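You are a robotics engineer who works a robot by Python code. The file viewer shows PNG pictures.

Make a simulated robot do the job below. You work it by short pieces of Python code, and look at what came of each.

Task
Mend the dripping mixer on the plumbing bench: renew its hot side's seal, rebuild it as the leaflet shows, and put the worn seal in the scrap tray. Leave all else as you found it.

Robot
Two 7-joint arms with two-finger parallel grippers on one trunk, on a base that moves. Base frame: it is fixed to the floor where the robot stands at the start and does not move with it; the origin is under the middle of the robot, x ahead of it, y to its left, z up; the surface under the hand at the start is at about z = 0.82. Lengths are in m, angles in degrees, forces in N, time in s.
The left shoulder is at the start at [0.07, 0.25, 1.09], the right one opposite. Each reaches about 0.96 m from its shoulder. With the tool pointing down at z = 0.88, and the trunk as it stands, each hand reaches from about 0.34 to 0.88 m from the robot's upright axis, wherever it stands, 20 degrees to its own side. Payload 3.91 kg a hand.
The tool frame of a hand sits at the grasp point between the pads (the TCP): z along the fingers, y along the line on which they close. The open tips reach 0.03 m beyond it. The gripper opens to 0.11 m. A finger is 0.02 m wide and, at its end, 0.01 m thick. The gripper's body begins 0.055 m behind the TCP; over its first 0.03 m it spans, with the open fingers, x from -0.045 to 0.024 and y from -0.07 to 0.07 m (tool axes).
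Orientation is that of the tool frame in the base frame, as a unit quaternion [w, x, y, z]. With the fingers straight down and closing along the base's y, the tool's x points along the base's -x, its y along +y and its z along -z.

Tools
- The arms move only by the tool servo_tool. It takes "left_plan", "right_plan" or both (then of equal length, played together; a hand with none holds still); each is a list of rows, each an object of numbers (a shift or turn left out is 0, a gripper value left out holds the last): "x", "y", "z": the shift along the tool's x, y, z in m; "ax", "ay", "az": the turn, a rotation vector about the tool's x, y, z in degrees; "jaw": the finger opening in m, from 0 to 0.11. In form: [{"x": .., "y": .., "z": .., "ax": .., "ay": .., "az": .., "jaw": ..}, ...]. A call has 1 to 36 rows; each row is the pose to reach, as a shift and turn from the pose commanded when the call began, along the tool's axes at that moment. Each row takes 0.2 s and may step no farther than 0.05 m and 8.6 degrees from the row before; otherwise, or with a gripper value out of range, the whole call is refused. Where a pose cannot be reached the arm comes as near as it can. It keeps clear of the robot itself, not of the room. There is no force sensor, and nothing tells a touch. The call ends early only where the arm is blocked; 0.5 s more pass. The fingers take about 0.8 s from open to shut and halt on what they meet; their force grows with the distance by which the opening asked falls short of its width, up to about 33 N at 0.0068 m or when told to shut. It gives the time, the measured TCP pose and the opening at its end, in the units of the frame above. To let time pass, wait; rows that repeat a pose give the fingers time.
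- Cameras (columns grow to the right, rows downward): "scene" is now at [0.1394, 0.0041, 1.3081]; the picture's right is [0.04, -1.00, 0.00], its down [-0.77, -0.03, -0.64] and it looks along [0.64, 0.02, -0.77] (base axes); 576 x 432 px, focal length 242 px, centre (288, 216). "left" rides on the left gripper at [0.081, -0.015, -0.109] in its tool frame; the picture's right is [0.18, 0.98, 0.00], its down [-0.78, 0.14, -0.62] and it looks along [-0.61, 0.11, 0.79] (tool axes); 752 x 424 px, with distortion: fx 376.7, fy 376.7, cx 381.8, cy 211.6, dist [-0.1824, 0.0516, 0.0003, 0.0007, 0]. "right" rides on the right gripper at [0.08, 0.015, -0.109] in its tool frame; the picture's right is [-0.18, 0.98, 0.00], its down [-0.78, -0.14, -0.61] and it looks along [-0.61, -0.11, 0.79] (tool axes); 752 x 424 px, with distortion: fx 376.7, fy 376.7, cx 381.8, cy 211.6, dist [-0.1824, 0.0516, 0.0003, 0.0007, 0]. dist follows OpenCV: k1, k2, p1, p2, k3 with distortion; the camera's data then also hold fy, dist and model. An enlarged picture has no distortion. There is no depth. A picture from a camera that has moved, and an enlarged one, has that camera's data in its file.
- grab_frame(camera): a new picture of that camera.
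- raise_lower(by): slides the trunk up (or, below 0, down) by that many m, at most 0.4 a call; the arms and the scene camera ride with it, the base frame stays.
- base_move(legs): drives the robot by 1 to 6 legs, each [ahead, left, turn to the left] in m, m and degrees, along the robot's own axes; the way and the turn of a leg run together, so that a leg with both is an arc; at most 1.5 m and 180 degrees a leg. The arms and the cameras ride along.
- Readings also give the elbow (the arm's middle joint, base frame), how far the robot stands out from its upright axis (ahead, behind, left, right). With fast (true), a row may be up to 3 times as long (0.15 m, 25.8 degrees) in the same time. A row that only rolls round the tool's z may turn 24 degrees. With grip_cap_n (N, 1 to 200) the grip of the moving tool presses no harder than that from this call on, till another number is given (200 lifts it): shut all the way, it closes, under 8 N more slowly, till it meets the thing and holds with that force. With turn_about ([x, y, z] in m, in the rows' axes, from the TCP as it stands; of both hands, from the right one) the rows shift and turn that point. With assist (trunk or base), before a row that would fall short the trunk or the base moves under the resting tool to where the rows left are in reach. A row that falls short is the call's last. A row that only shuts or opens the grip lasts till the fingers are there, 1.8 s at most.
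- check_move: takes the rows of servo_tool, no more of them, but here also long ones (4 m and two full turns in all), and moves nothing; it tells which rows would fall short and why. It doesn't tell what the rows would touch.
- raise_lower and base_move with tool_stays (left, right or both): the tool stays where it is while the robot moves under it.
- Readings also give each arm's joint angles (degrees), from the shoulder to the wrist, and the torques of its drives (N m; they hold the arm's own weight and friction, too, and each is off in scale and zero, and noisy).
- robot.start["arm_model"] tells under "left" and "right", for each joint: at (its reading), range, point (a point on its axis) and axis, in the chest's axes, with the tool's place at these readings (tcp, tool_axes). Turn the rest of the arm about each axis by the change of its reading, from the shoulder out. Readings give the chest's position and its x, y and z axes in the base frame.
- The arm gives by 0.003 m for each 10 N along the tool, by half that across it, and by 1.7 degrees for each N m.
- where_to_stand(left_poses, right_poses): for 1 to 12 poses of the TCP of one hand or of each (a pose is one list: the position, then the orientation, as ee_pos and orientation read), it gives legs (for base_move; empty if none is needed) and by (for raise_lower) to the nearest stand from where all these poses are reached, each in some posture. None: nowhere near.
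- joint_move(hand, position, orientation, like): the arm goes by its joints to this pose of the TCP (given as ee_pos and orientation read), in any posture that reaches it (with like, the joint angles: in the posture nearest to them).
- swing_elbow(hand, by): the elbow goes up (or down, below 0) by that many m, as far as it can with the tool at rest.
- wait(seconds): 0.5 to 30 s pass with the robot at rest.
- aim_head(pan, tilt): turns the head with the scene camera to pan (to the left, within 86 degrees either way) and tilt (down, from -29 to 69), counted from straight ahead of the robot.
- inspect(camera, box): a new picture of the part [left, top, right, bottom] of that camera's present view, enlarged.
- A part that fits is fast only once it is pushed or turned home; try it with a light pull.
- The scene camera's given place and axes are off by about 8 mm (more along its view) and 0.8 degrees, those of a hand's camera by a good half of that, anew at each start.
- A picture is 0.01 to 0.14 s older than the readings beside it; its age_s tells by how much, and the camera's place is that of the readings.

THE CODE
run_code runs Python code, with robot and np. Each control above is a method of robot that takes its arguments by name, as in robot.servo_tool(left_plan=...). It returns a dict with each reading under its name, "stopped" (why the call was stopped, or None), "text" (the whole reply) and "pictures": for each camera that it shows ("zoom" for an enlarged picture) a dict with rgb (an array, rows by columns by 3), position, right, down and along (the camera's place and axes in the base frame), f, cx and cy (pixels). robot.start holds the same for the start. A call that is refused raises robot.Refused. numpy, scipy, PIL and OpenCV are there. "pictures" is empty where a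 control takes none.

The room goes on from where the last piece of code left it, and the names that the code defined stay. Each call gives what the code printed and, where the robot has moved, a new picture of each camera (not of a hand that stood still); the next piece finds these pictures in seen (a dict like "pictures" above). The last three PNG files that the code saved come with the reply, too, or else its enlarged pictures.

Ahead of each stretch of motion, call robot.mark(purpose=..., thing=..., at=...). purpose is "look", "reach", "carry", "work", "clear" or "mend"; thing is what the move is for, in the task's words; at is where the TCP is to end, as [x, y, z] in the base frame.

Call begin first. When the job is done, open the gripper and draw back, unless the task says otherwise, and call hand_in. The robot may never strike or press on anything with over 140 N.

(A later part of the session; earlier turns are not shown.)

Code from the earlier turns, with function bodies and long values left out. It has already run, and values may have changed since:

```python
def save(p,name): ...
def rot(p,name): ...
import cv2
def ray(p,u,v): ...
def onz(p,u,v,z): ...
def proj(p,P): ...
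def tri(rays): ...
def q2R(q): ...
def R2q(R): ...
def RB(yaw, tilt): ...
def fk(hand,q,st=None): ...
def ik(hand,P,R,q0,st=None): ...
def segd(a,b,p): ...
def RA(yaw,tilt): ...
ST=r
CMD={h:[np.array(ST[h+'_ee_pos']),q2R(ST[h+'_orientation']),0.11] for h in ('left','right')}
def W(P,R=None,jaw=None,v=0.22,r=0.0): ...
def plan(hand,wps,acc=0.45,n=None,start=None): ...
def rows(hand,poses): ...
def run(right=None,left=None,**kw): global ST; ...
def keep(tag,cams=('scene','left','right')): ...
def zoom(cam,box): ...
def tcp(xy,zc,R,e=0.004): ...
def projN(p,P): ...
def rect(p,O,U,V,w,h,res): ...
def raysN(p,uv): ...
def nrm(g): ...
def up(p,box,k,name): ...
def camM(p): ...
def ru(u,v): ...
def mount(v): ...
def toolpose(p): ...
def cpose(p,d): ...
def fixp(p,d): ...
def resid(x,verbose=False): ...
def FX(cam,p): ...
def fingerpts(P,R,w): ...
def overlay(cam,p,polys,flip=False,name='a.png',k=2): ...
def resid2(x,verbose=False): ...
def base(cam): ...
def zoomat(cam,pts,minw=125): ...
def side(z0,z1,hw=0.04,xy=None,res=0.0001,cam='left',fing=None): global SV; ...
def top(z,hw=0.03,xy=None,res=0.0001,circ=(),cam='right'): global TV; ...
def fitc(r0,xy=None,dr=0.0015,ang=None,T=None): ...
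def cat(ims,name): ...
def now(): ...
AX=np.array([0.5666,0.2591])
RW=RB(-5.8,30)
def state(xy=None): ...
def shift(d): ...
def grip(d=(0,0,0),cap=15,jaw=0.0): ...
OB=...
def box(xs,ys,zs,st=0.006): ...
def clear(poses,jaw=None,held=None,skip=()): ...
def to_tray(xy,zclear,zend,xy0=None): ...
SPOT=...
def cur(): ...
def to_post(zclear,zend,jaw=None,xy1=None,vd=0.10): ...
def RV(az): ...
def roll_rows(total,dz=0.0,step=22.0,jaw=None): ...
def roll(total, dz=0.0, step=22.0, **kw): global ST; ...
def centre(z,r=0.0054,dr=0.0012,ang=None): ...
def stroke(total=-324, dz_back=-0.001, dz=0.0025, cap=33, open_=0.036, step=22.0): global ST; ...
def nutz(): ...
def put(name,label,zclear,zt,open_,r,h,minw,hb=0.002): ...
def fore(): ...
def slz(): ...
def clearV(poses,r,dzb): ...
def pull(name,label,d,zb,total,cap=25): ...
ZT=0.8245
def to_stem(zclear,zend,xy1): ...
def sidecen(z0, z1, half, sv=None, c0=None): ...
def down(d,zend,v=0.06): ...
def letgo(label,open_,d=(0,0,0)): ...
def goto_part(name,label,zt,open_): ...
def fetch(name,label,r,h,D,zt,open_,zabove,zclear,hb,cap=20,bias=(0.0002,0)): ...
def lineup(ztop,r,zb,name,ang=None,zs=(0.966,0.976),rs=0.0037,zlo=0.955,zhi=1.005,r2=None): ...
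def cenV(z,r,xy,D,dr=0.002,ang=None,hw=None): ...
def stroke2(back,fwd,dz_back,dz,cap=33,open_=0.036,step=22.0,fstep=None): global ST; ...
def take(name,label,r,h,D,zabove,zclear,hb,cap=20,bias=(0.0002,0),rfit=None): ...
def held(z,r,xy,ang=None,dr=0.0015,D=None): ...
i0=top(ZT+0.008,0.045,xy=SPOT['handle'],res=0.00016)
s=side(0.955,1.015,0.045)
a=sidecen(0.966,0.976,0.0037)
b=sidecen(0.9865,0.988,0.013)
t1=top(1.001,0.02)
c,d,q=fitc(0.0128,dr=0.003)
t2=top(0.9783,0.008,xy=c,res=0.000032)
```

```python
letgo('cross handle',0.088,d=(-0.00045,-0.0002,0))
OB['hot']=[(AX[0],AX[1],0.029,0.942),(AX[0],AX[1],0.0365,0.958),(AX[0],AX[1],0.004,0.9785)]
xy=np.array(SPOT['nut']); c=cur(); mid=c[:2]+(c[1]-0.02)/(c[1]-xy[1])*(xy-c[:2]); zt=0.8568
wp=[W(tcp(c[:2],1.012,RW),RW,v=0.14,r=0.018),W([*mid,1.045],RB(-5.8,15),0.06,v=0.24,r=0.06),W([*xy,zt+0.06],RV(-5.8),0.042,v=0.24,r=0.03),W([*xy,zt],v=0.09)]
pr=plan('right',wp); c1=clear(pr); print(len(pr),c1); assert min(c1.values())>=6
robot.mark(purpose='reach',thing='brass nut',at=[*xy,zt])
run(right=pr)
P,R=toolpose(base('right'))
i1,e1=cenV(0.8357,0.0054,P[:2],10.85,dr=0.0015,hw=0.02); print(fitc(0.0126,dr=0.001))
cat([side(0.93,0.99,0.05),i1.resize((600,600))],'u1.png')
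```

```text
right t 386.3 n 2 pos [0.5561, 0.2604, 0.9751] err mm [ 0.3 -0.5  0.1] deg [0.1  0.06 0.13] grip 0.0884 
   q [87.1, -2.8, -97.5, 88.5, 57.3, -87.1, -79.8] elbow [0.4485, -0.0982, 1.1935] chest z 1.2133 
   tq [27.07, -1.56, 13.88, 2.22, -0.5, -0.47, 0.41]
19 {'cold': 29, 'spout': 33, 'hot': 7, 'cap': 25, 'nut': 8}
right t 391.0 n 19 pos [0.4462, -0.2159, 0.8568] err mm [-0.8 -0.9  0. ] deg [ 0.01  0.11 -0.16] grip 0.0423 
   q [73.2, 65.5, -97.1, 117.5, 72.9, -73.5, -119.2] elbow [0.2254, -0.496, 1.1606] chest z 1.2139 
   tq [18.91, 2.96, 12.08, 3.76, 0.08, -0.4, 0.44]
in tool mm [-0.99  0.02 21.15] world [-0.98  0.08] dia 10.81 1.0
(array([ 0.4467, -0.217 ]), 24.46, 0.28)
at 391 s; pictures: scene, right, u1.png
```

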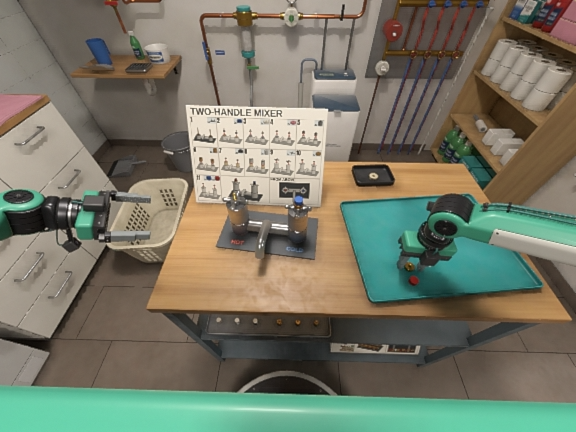

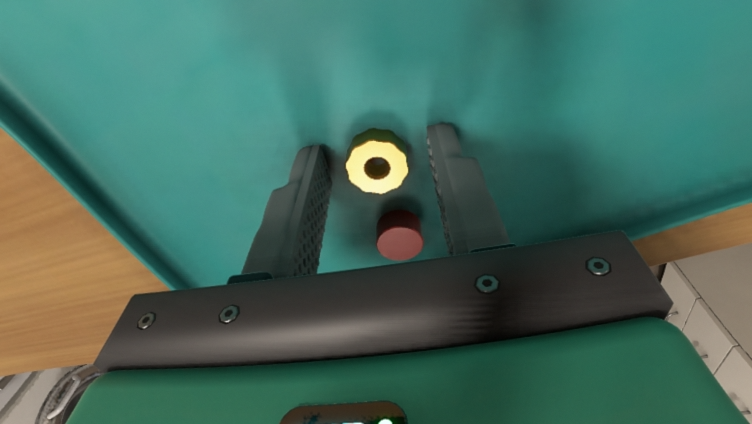

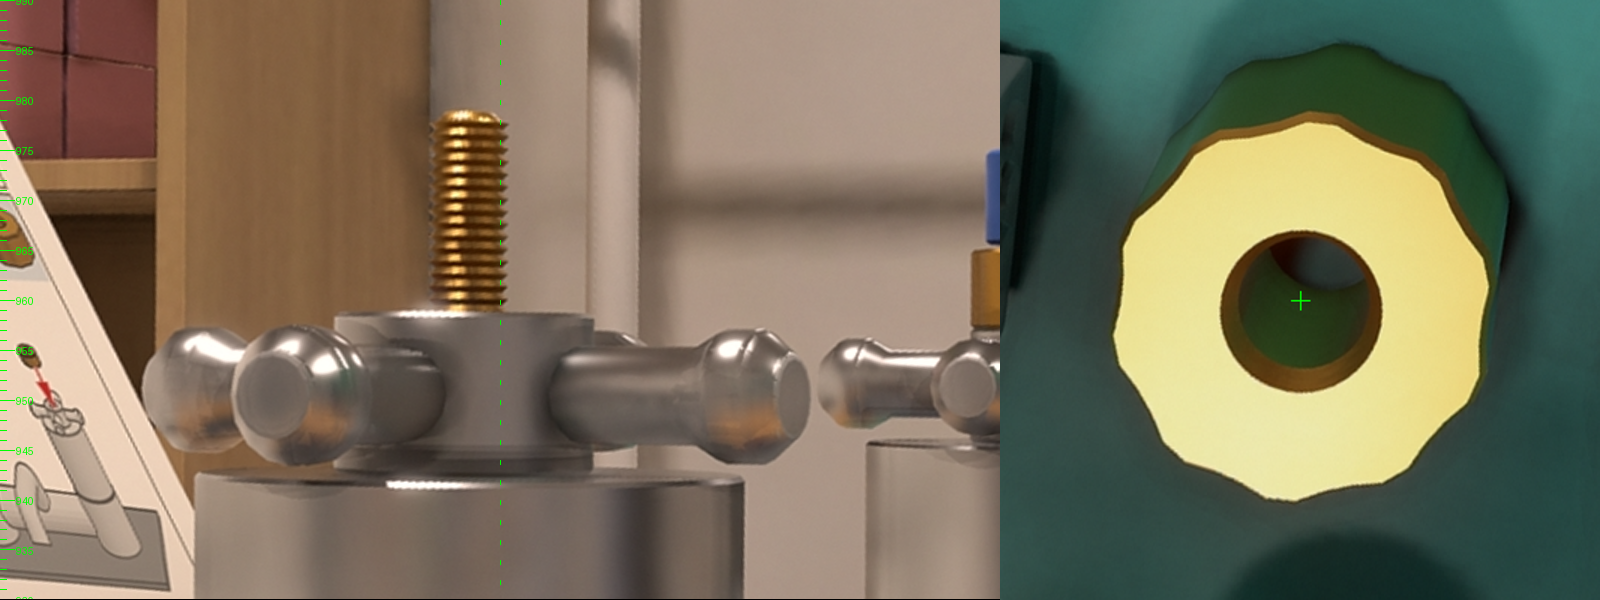

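```python
xy1=np.array([0.5660,0.2592])
robot.mark(purpose='carry',thing='brass nut onto the stem',at=[*xy1,0.9955])
r=grip([-0.0008,0.0001,0],cap=33); assert r['right_grip_width']>0.023
del OB['nut']; xy=CMD['right'][0][:2].copy(); mid=xy1+(xy1[1]-0.02)/(xy1[1]-xy[1])*(xy-xy1)
wp=[W([*xy,0.92],v=0.12,r=0.03),W([*mid,1.045],RV(18),v=0.24,r=0.06),W([*xy1,1.045],RV(57),v=0.22,r=0.014),W([*xy1,1.0155],v=0.06)]
pr=plan('right',wp); c1=clear(pr,0.025);c2=clearV(pr,0.013,0.0325); print(len(pr),c1,c2); ck=robot.check_move(right_plan=rows('right',pr))['text']; print(ck)
assert 'every row' in ck and min(c1.values())>8 and min(v for k,v in c2.items() if k!='hot')>8
r=run(right=pr)
s=side(0.955,1.005,0.03); a=sidecen(0.966,0.976,0.0037); b=sidecen(0.9835,0.985,0.0129); print(a,b,SV['U'])
s2=side(0.95,1.02,0.02,cam='right'); a2=sidecen(0.961,0.965,0.0038); U2=SV['U']; print(a2,U2)
i1,e1=cenV(0.9943,0.0054,AX,10.85,dr=0.002,hw=0.02); c=fitc(0.0054,dr=0.002); print(c,'lateral',(c[0]-AX)@U2[:2]*1000)
cat([s,s2,i1],'u2.png')
```

```text
right t 391.7 n 2 pos [0.4449, -0.2163, 0.8575] err mm [-1.3 -1.4  0.7] deg [ 0.01  0.23 -0.16] grip 0.0244 
   q [73.1, 65.4, -97.1, 117.6, 73.0, -73.6, -119.0] elbow [0.225, -0.4934, 1.1571] chest z 1.214 
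   tq [17.39, 2.95, 11.3, 3.2, -0.08, -0.3, 0.43]
18 {'cold': 31, 'hot': 11, 'cap': 21} {'cold': 28, 'hot': 5, 'cap': 17}
every row is in reach
right t 395.8 n 18 pos [0.5666, 0.2597, 1.0166] err mm [0.6 0.5 1.1] deg [ 0.16 -0.05 -0.03] grip 0.0244 
   q [88.7, -3.3, -89.1, 71.9, 88.4, -90.1, -161.9] elbow [0.4476, -0.0964, 1.2057] chest z 1.2151 
   tq [29.34, -0.48, 13.17, 2.27, -0.1, -0.19, 0.46]
(np.float64(-0.9), np.float64(7.0)) (np.float64(-1.75), np.float64(26.1)) [-0.9274 -0.374   0.    ]
(np.float64(-3.05), np.float64(7.3)) [-0.6982  0.7159  0.    ]
in tool mm [-2.97 -0.61 26.28] world [-2.13 -2.15] dia 10.49 0.58
(array([0.5673, 0.2594]), 10.49, 0.58) lateral -0.29004804151391245
at 396 s; pictures: scene, right, u2.png
```

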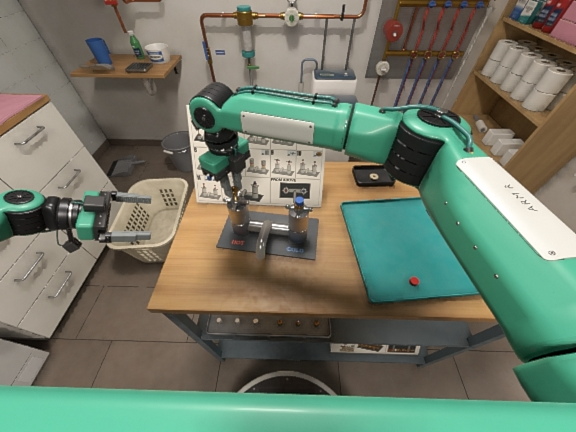

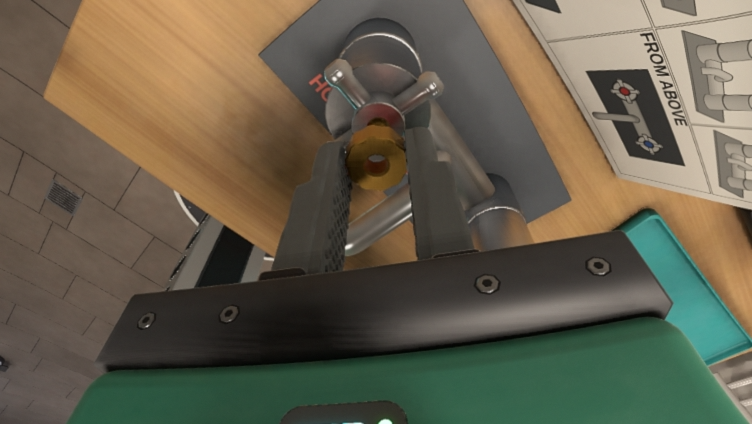

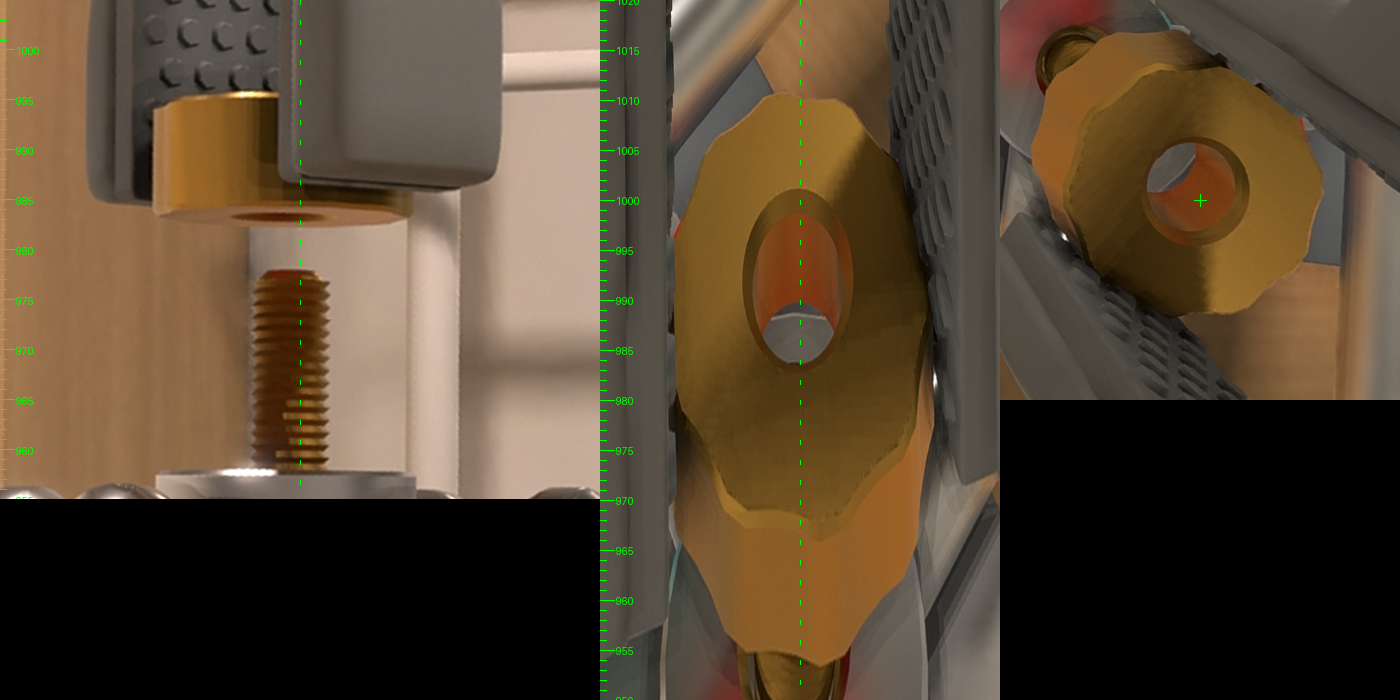

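```python
s2=side(0.935,1.005,0.016,cam='right',res=0.00007)
t=top(0.9582,0.016,res=0.00005); print(fitc(0.0055,dr=0.001,ang=range(80,190,3)))
cat([s2,t],'u3.png')
```

```text
(array([0.568 , 0.2609]), 7.53, 0.46)
at 396 s; pictures: u3.png
```

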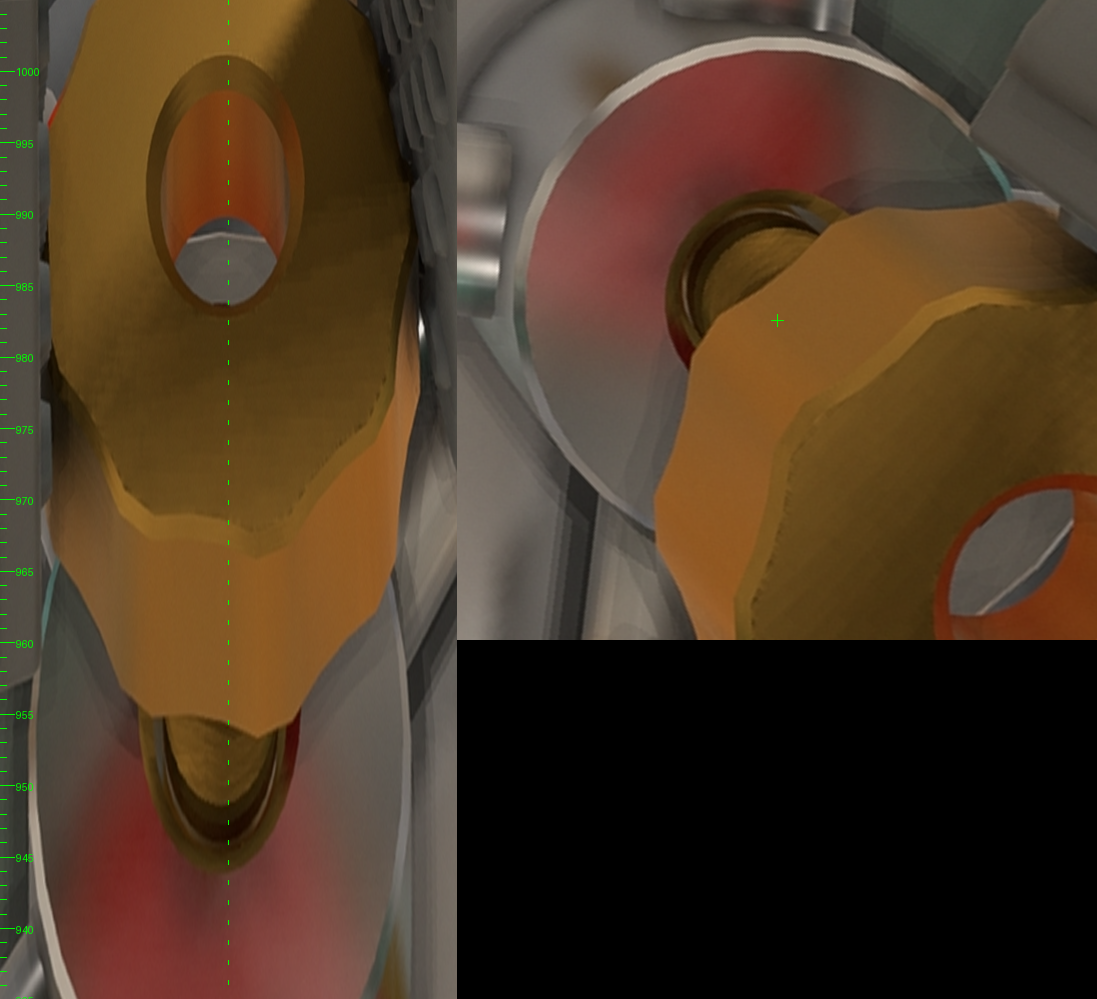

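```python
P,R,j=CMD['right']; xy=P[:2]+[-0.0005,-0.00075]
run(right=plan('right',[W([*xy,P[2]-0.002],v=0.02),W([*xy,0.9944],v=0.02)]))
cat([side(0.94,1.0,0.03),top(0.9742,0.02,res=0.00007)],'u4.png')
```

```text
right t 397.2 n 6 pos [0.5671, 0.2589, 0.9963] err mm [1.6 0.5 1.9] deg [ 0.16 -0.05 -0.03] grip 0.0244 
   q [87.0, -3.2, -90.0, 71.9, 87.0, -88.9, -161.9] elbow [0.448, -0.0973, 1.1908] chest z 1.2151 
   tq [27.65, -0.63, 12.34, 2.22, -0.12, -0.09, 0.43]
at 397 s; pictures: scene, right, u4.png
```

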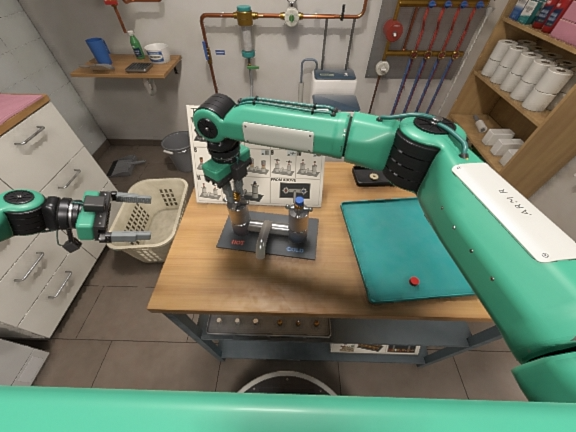

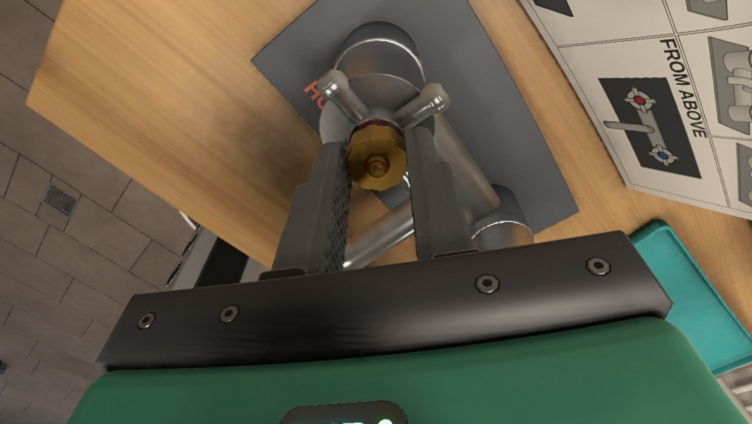

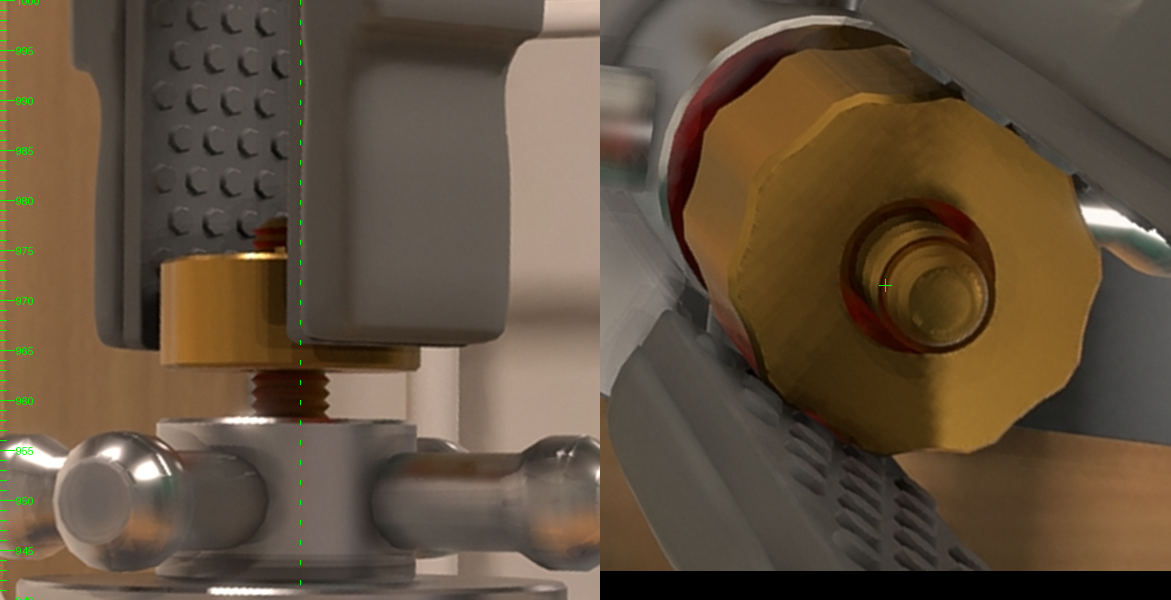

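```python
def ngap():
    im=side(0.94,1.0,0.03); g=cv2.GaussianBlur(SV['raw'].astype(np.float32),(0,0),0.8)
    out=[]
    for x0 in (215,335):
        col=g[:,x0:x0+30].mean(1); y=(col[:,0]-col[:,2])/(col[:,0]+1); m=np.where((y>0.55)&(col[:,0]>35))[0]; m=m[(m>230)&(m<440)]
        if len(m)<20: out.append(None); continue
        b=max(np.split(m,np.where(np.diff(m)>3)[0]+1),key=len); out.append((round(1000-b[0]*0.1,1),round(1000-(b[-1]+1)*0.1,1)))
    return im,out
robot.mark(purpose='work',thing='brass nut: screw it home',at=shift([0,0,-0.005]).tolist())
roll(324,dz=-0.0008,step=21)
im,o=ngap(); print(o); ims=[im]
cat(ims,'u5.png')
```

```text
t 401.0 pos [0.5663, 0.2574, 0.9955] err [ 0.8 -1.   1.9] [ 0.    0.   -0.08] grip 0.0244 
  q [82.1, -3.7, -83.0, 71.7, 79.9, -94.4, 161.5] tq [26.67, -2.24, 11.21, 3.74, 0.38, -0.58, 0.46]
[(np.float64(973.3), np.float64(961.8)), (np.float64(973.1), np.float64(961.9))]
at 401 s; pictures: scene, right, u5.png
```

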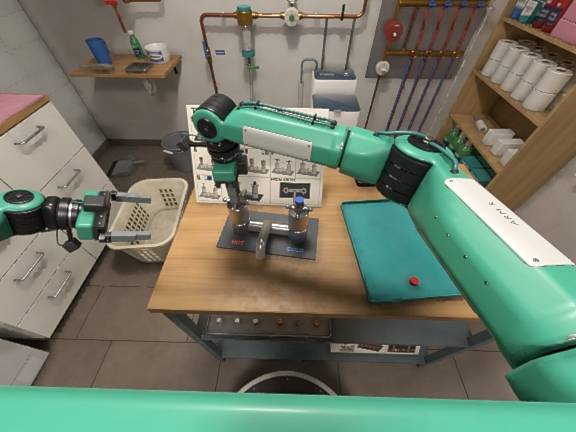

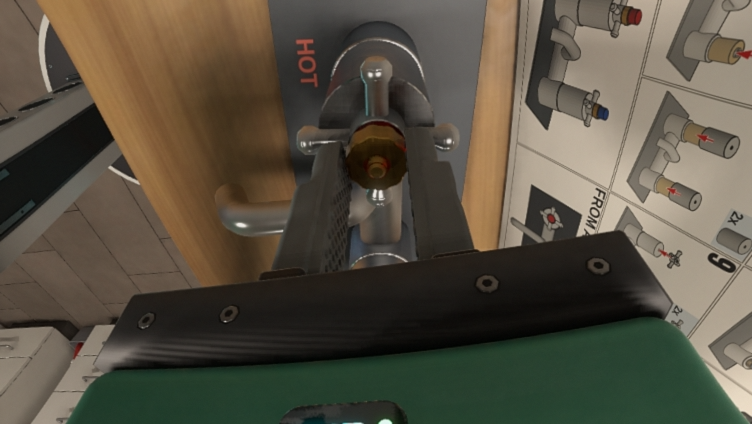

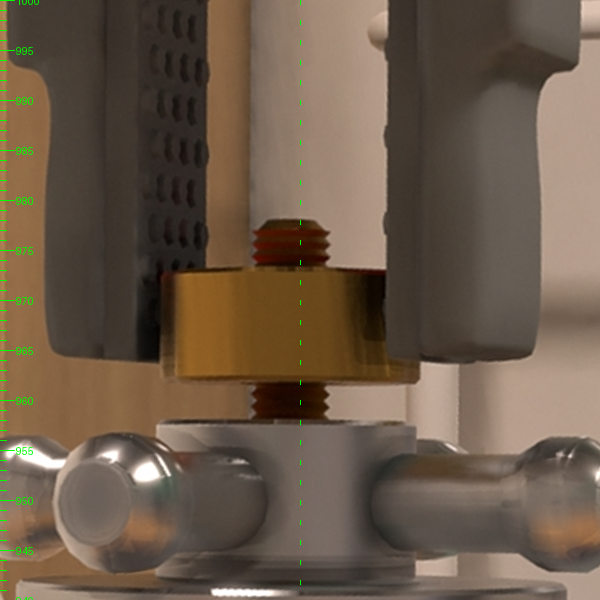

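```python
t0=973.2
for k in range(3):
    stroke(total=324,dz_back=0.0002,dz=-0.0012,open_=0.036,step=23.5)
    im,o=ngap(); ims.append(im); print(o); t1=np.mean([x[0] for x in o if x])
    if not 0.6<t0-t1<1.7 or ST['stopped'] or ST['right_joint torques'][6]>0.62: break
    t0=t1
cat(ims[-3:],'u6.png')
```

```text
32 t 408.6 pos [0.5652, 0.2587, 0.9924] err [-0.3  0.2 -0.2] [ 0.08 -0.08 -0.41] grip 0.0244 
  q [82.3, -3.5, -83.6, 71.9, 80.4, -93.9, 162.0] tq [28.05, -1.71, 12.35, 3.5, 0.32, -0.81, 0.48]
[(np.float64(972.2), np.float64(960.6)), (np.float64(972.0), np.float64(960.7))]
32 t 416.3 pos [0.5663, 0.2587, 0.9917] err [0.8 0.2 0.1] [-0.    0.16 -0.25] grip 0.0243 
  q [83.2, -3.5, -84.4, 71.7, 81.5, -93.3, 161.9] tq [29.38, -2.1, 13.07, 2.72, -0.31, -0.35, 0.5]
[(np.float64(971.1), np.float64(959.3)), (np.float64(970.8), np.float64(959.5))]
32 t 423.9 pos [0.5665, 0.2585, 0.9912] err [1.  0.  0.6] [ 0.   -0.16 -0.25] grip 0.0248 
  q [83.0, -3.5, -84.1, 71.9, 81.0, -93.6, 161.9] tq [28.55, -2.54, 12.34, 3.52, 0.47, -0.64, 0.42]
[(np.float64(969.9), np.float64(958.3)), (np.float64(969.6), np.float64(958.3))]
at 424 s; pictures: scene, right, u6.png
```

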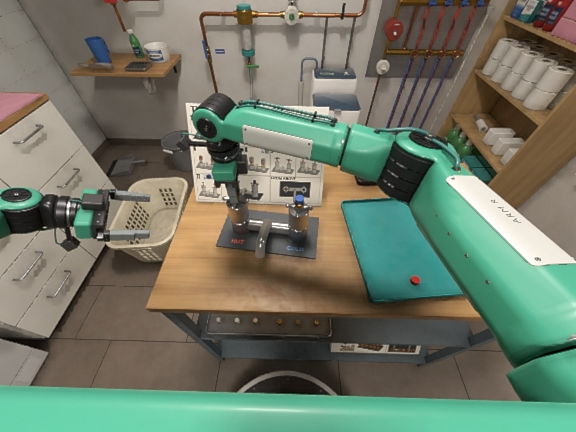

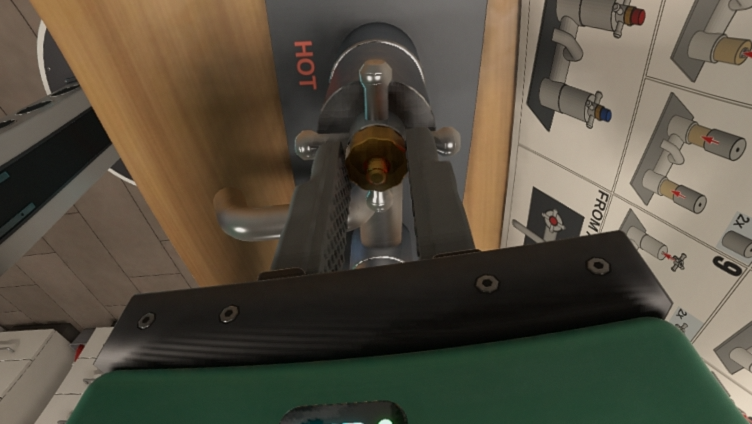

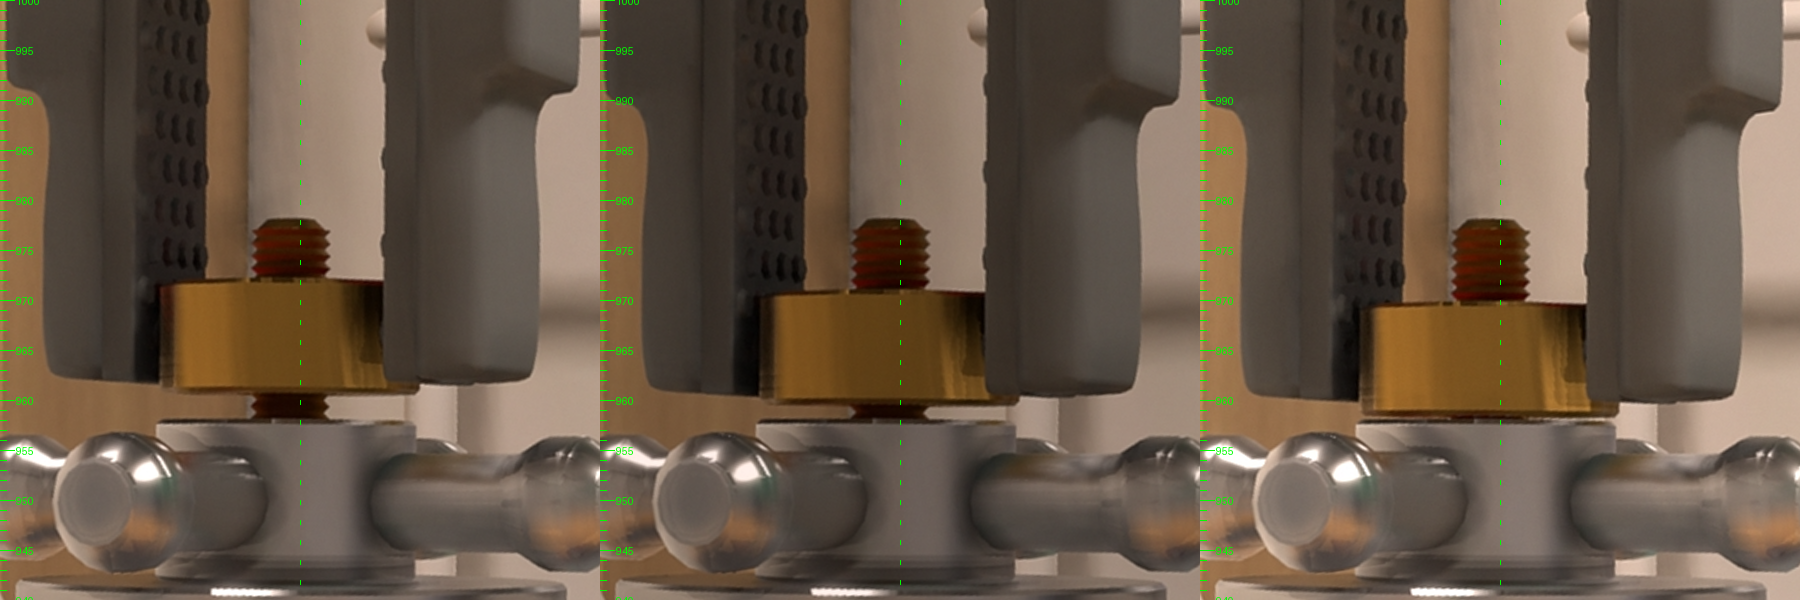

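```python
stroke2(324,158,0.0002,-0.0005,open_=0.036,step=23.5,fstep=13)
im,o=ngap(); print(o); cat([side(0.93,0.99,0.05),top(0.95,0.05,res=0.00016)],'u7.png')
```

```text
31 t 431.3 pos [0.567, 0.2597, 0.9889] err [ 1.5  1.2 -1.4] [ 0.16 -0.02  0.13] grip 0.0247 
  q [86.9, -3.3, -88.8, 71.8, 86.5, -89.9, -4.1] tq [29.94, 0.85, 12.97, 2.07, -0.4, -0.9, 0.64]
[(np.float64(969.3), np.float64(958.2)), None]
at 431 s; pictures: scene, right, u7.png
```

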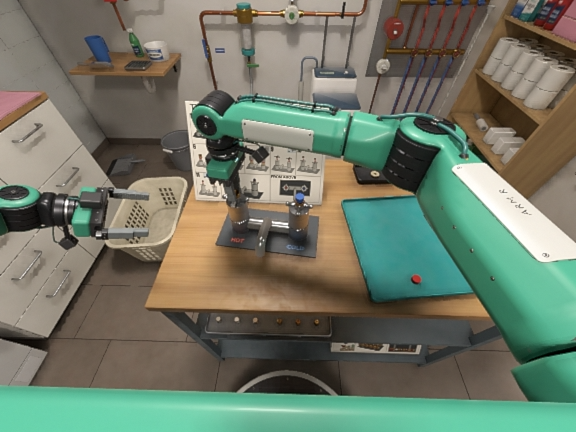

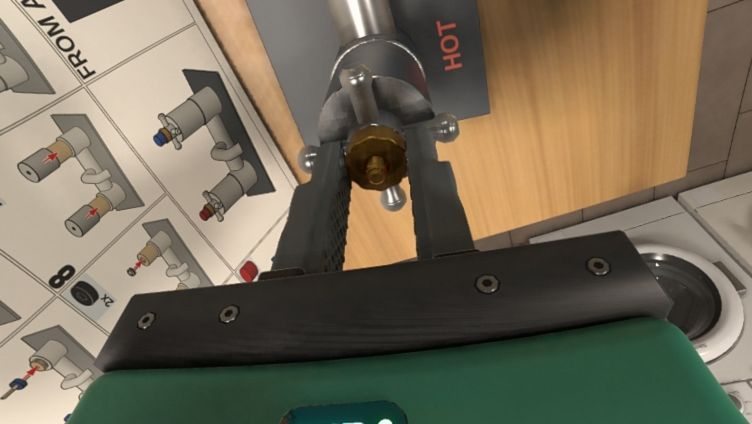

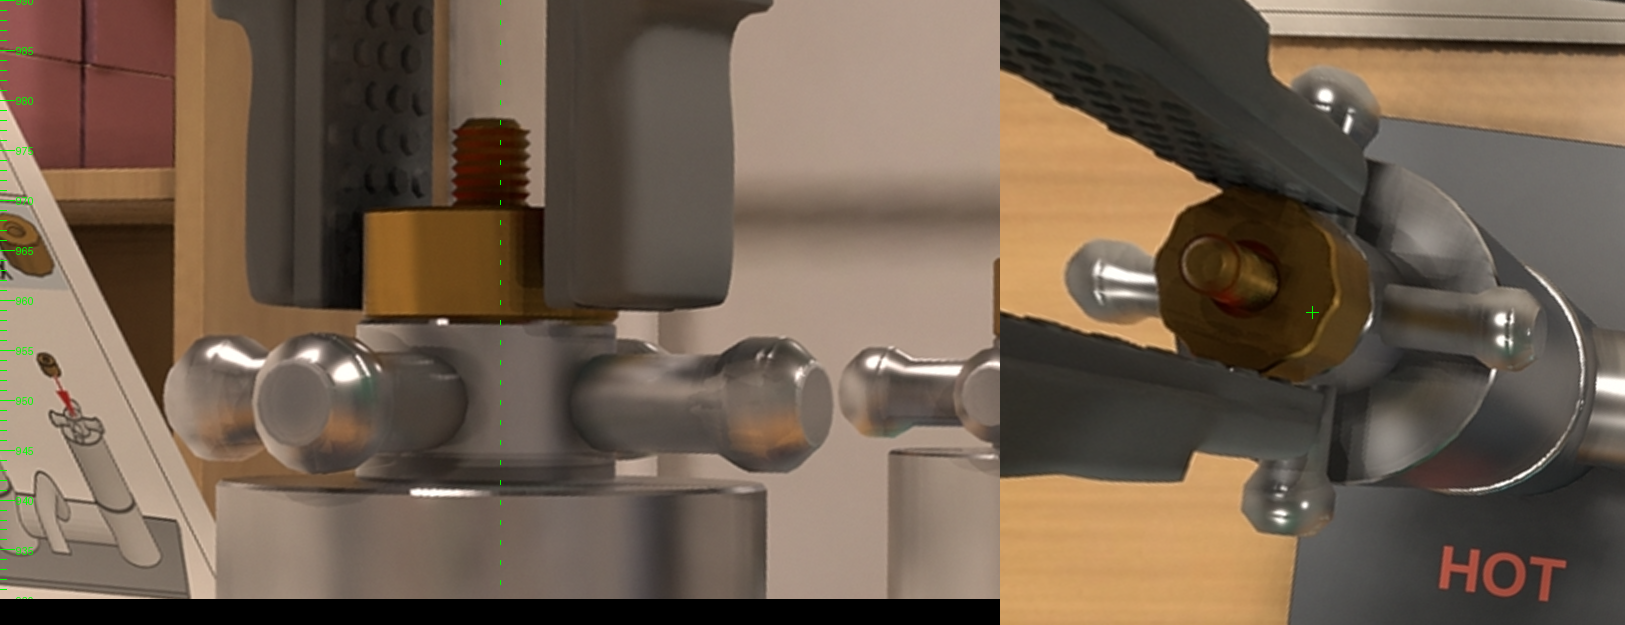

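```python
t1=top(0.9692,0.018,res=0.00006)
roll(16,step=8)
t2=top(0.9692,0.018,res=0.00006); cat([t1,t2,side(0.94,1.0,0.035)],'u8.png')
```

```text
t 432.5 pos [0.5672, 0.2594, 0.9888] err [ 1.7  1.  -1.5] [0.26 0.02 0.18] grip 0.0247 
  q [86.4, -3.2, -88.1, 72.1, 85.7, -90.3, 12.0] tq [30.22, 0.04, 13.73, 2.64, 0.3, -1.34, 0.66]
at 432 s; pictures: scene, right, u8.png
```

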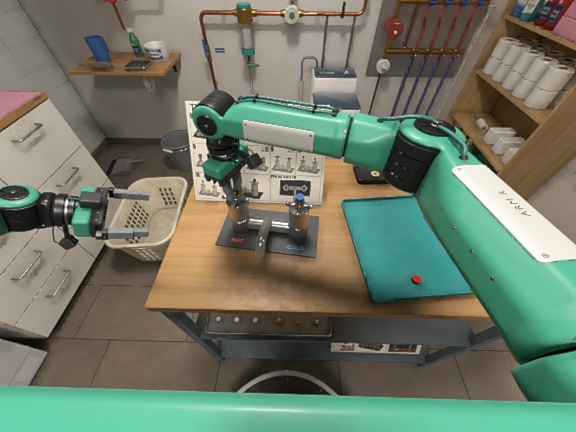

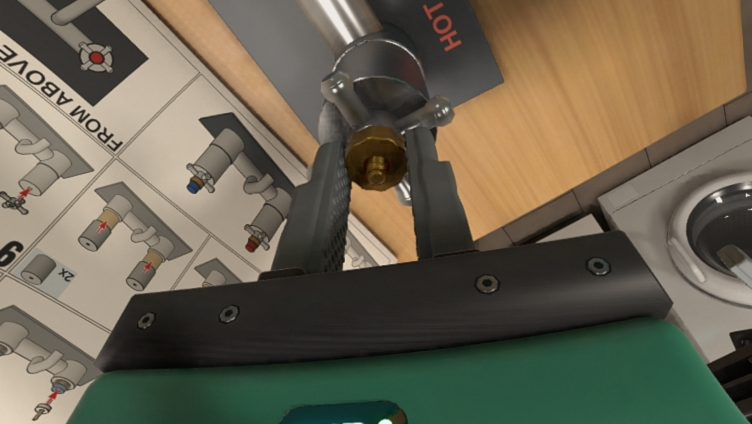

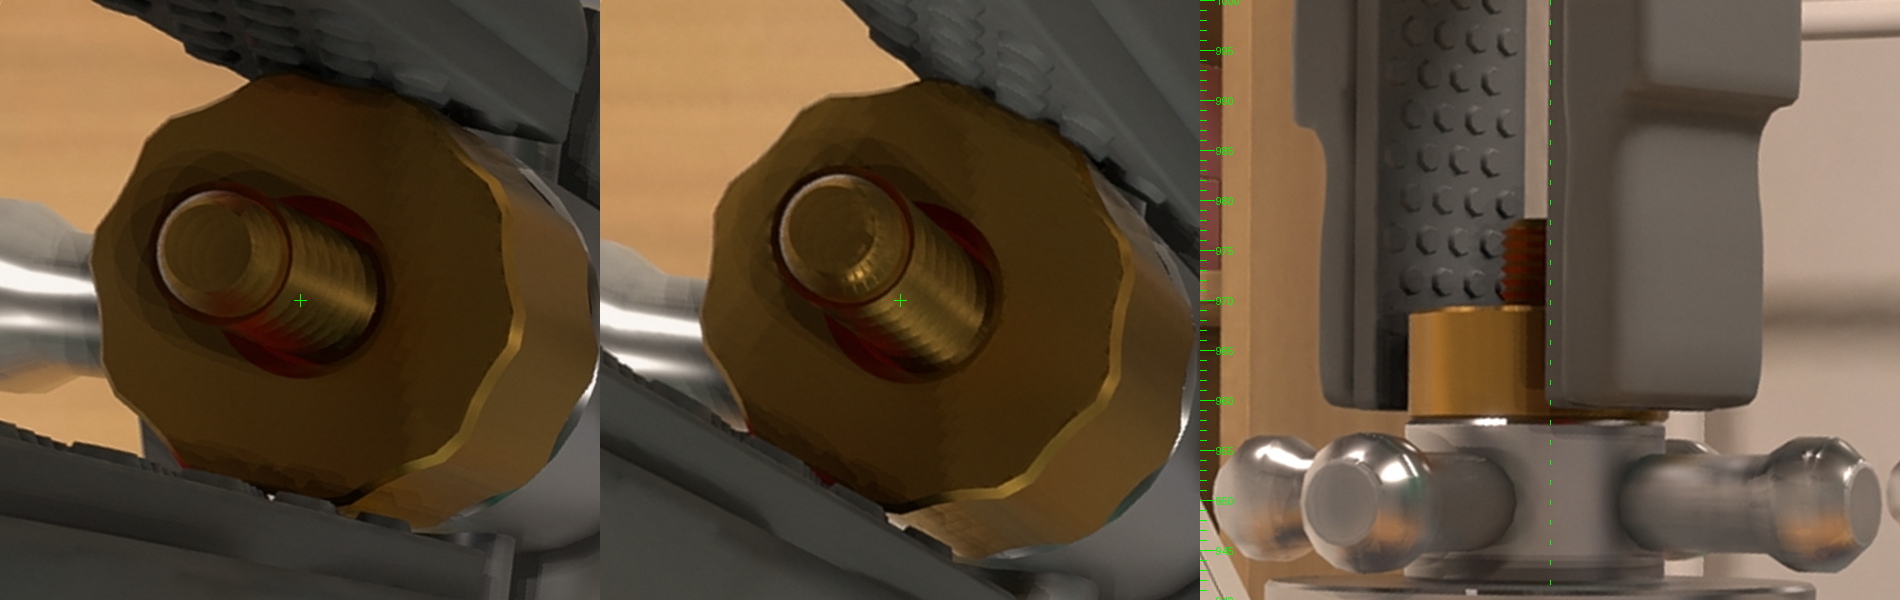

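```python
def lobes():
    im=top(0.9692,0.018,res=0.00006); return im
roll(20,step=8)
t3=lobes(); cat([t2,t3,side(0.94,1.0,0.035)],'u9.png')
```

```text
t 433.6 pos [0.5664, 0.2581, 0.9897] err [ 0.9 -0.4 -0.6] [0.13 0.3  0.33] grip 0.0247 
  q [86.6, -3.2, -88.3, 71.9, 86.2, -90.5, 31.8] tq [31.14, 0.05, 14.27, 2.15, -0.37, -0.26, 0.59]
at 434 s; pictures: scene, right, u9.png
```

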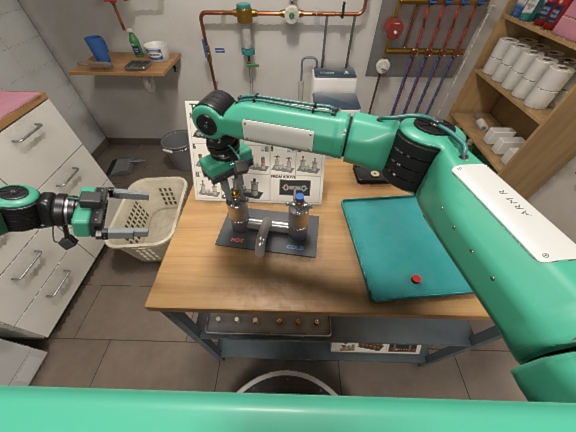

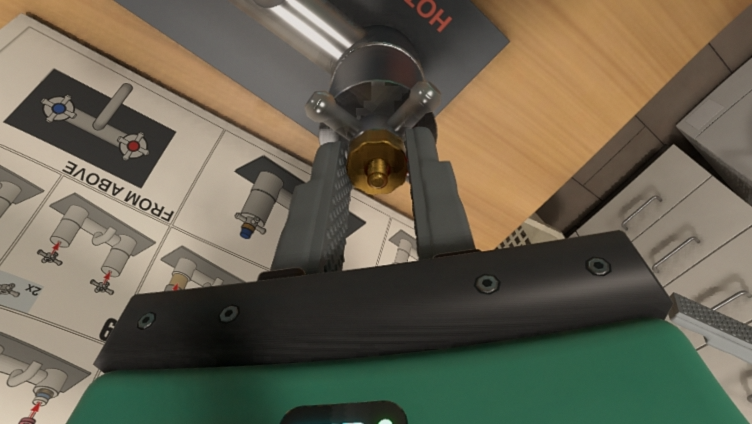

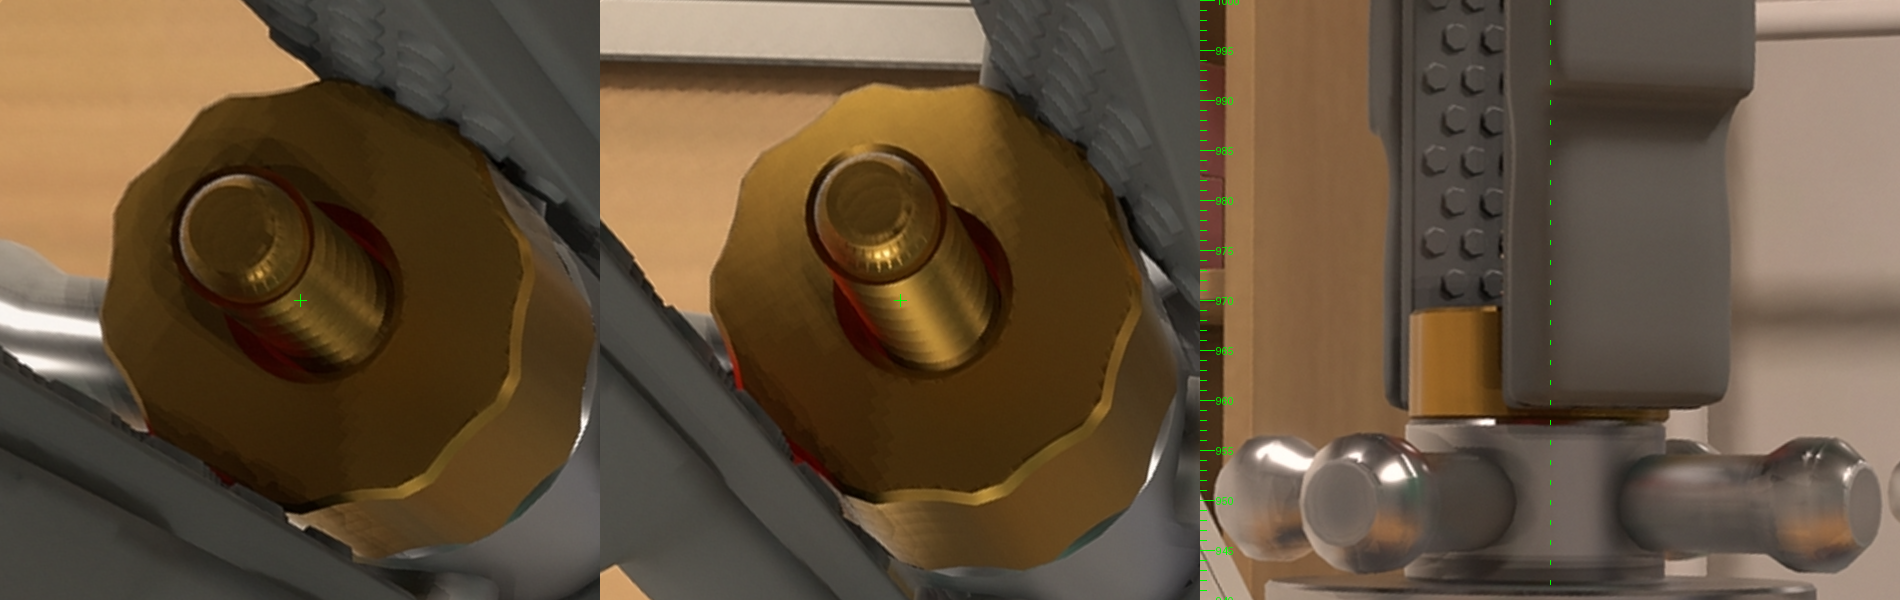

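```python
im1=top(0.9692,0.018,res=0.00006); im2=side(0.945,0.99,0.03,res=0.00008)
cat([im1,im2],'a.png')
```

```text
at 434 s; pictures: a.png
```

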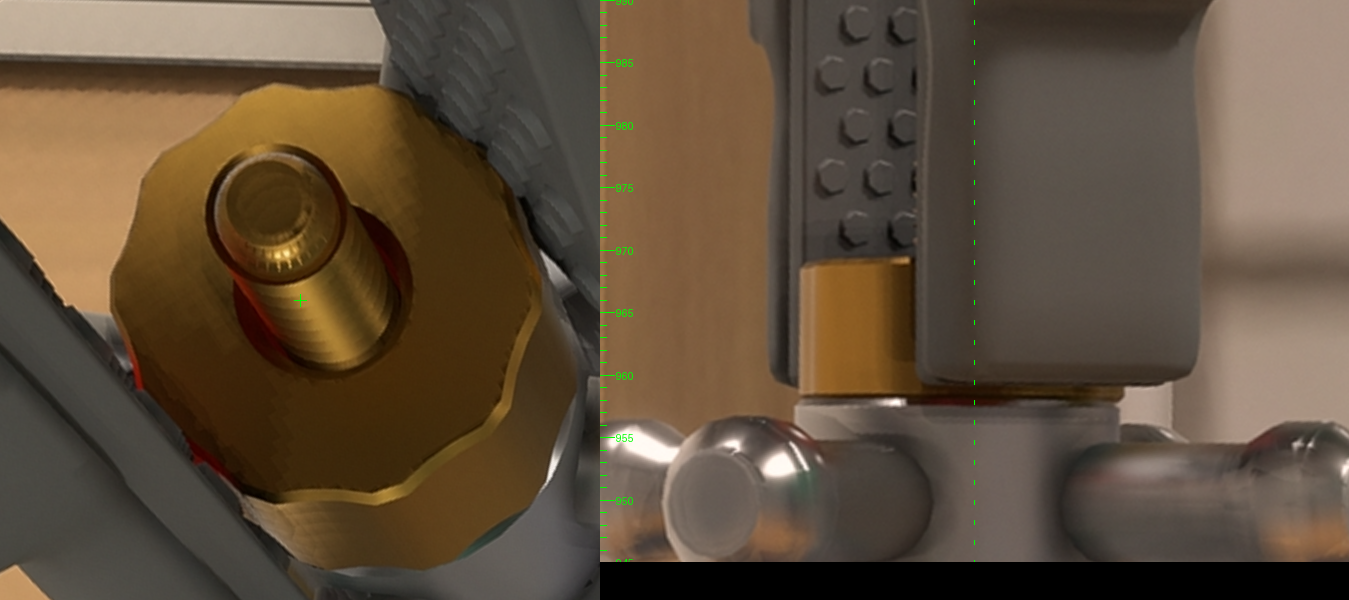

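```python
a0=top(0.9692,0.018,res=0.00006); raw0=TV['raw'].copy()
robot.mark(purpose='work',thing='brass nut, last tightening',at=CMD['right'][0].tolist())
r=roll(18)
a1=top(0.9692,0.018,res=0.00006); raw1=TV['raw'].copy()
im2=side(0.935,0.99,0.04,res=0.00011)
cat([a0,a1,im2],'a.png')
```

```text
t 434.7 pos [0.5665, 0.2586, 0.99] err [ 1.   0.1 -0.3] [0.04 0.36 0.29] grip 0.0244 
  q [86.0, -3.4, -87.5, 71.7, 85.5, -91.2, 49.7] tq [29.32, 0.41, 12.35, 2.68, -0.13, -0.96, 0.61]
at 435 s; pictures: scene, right, a.png
```

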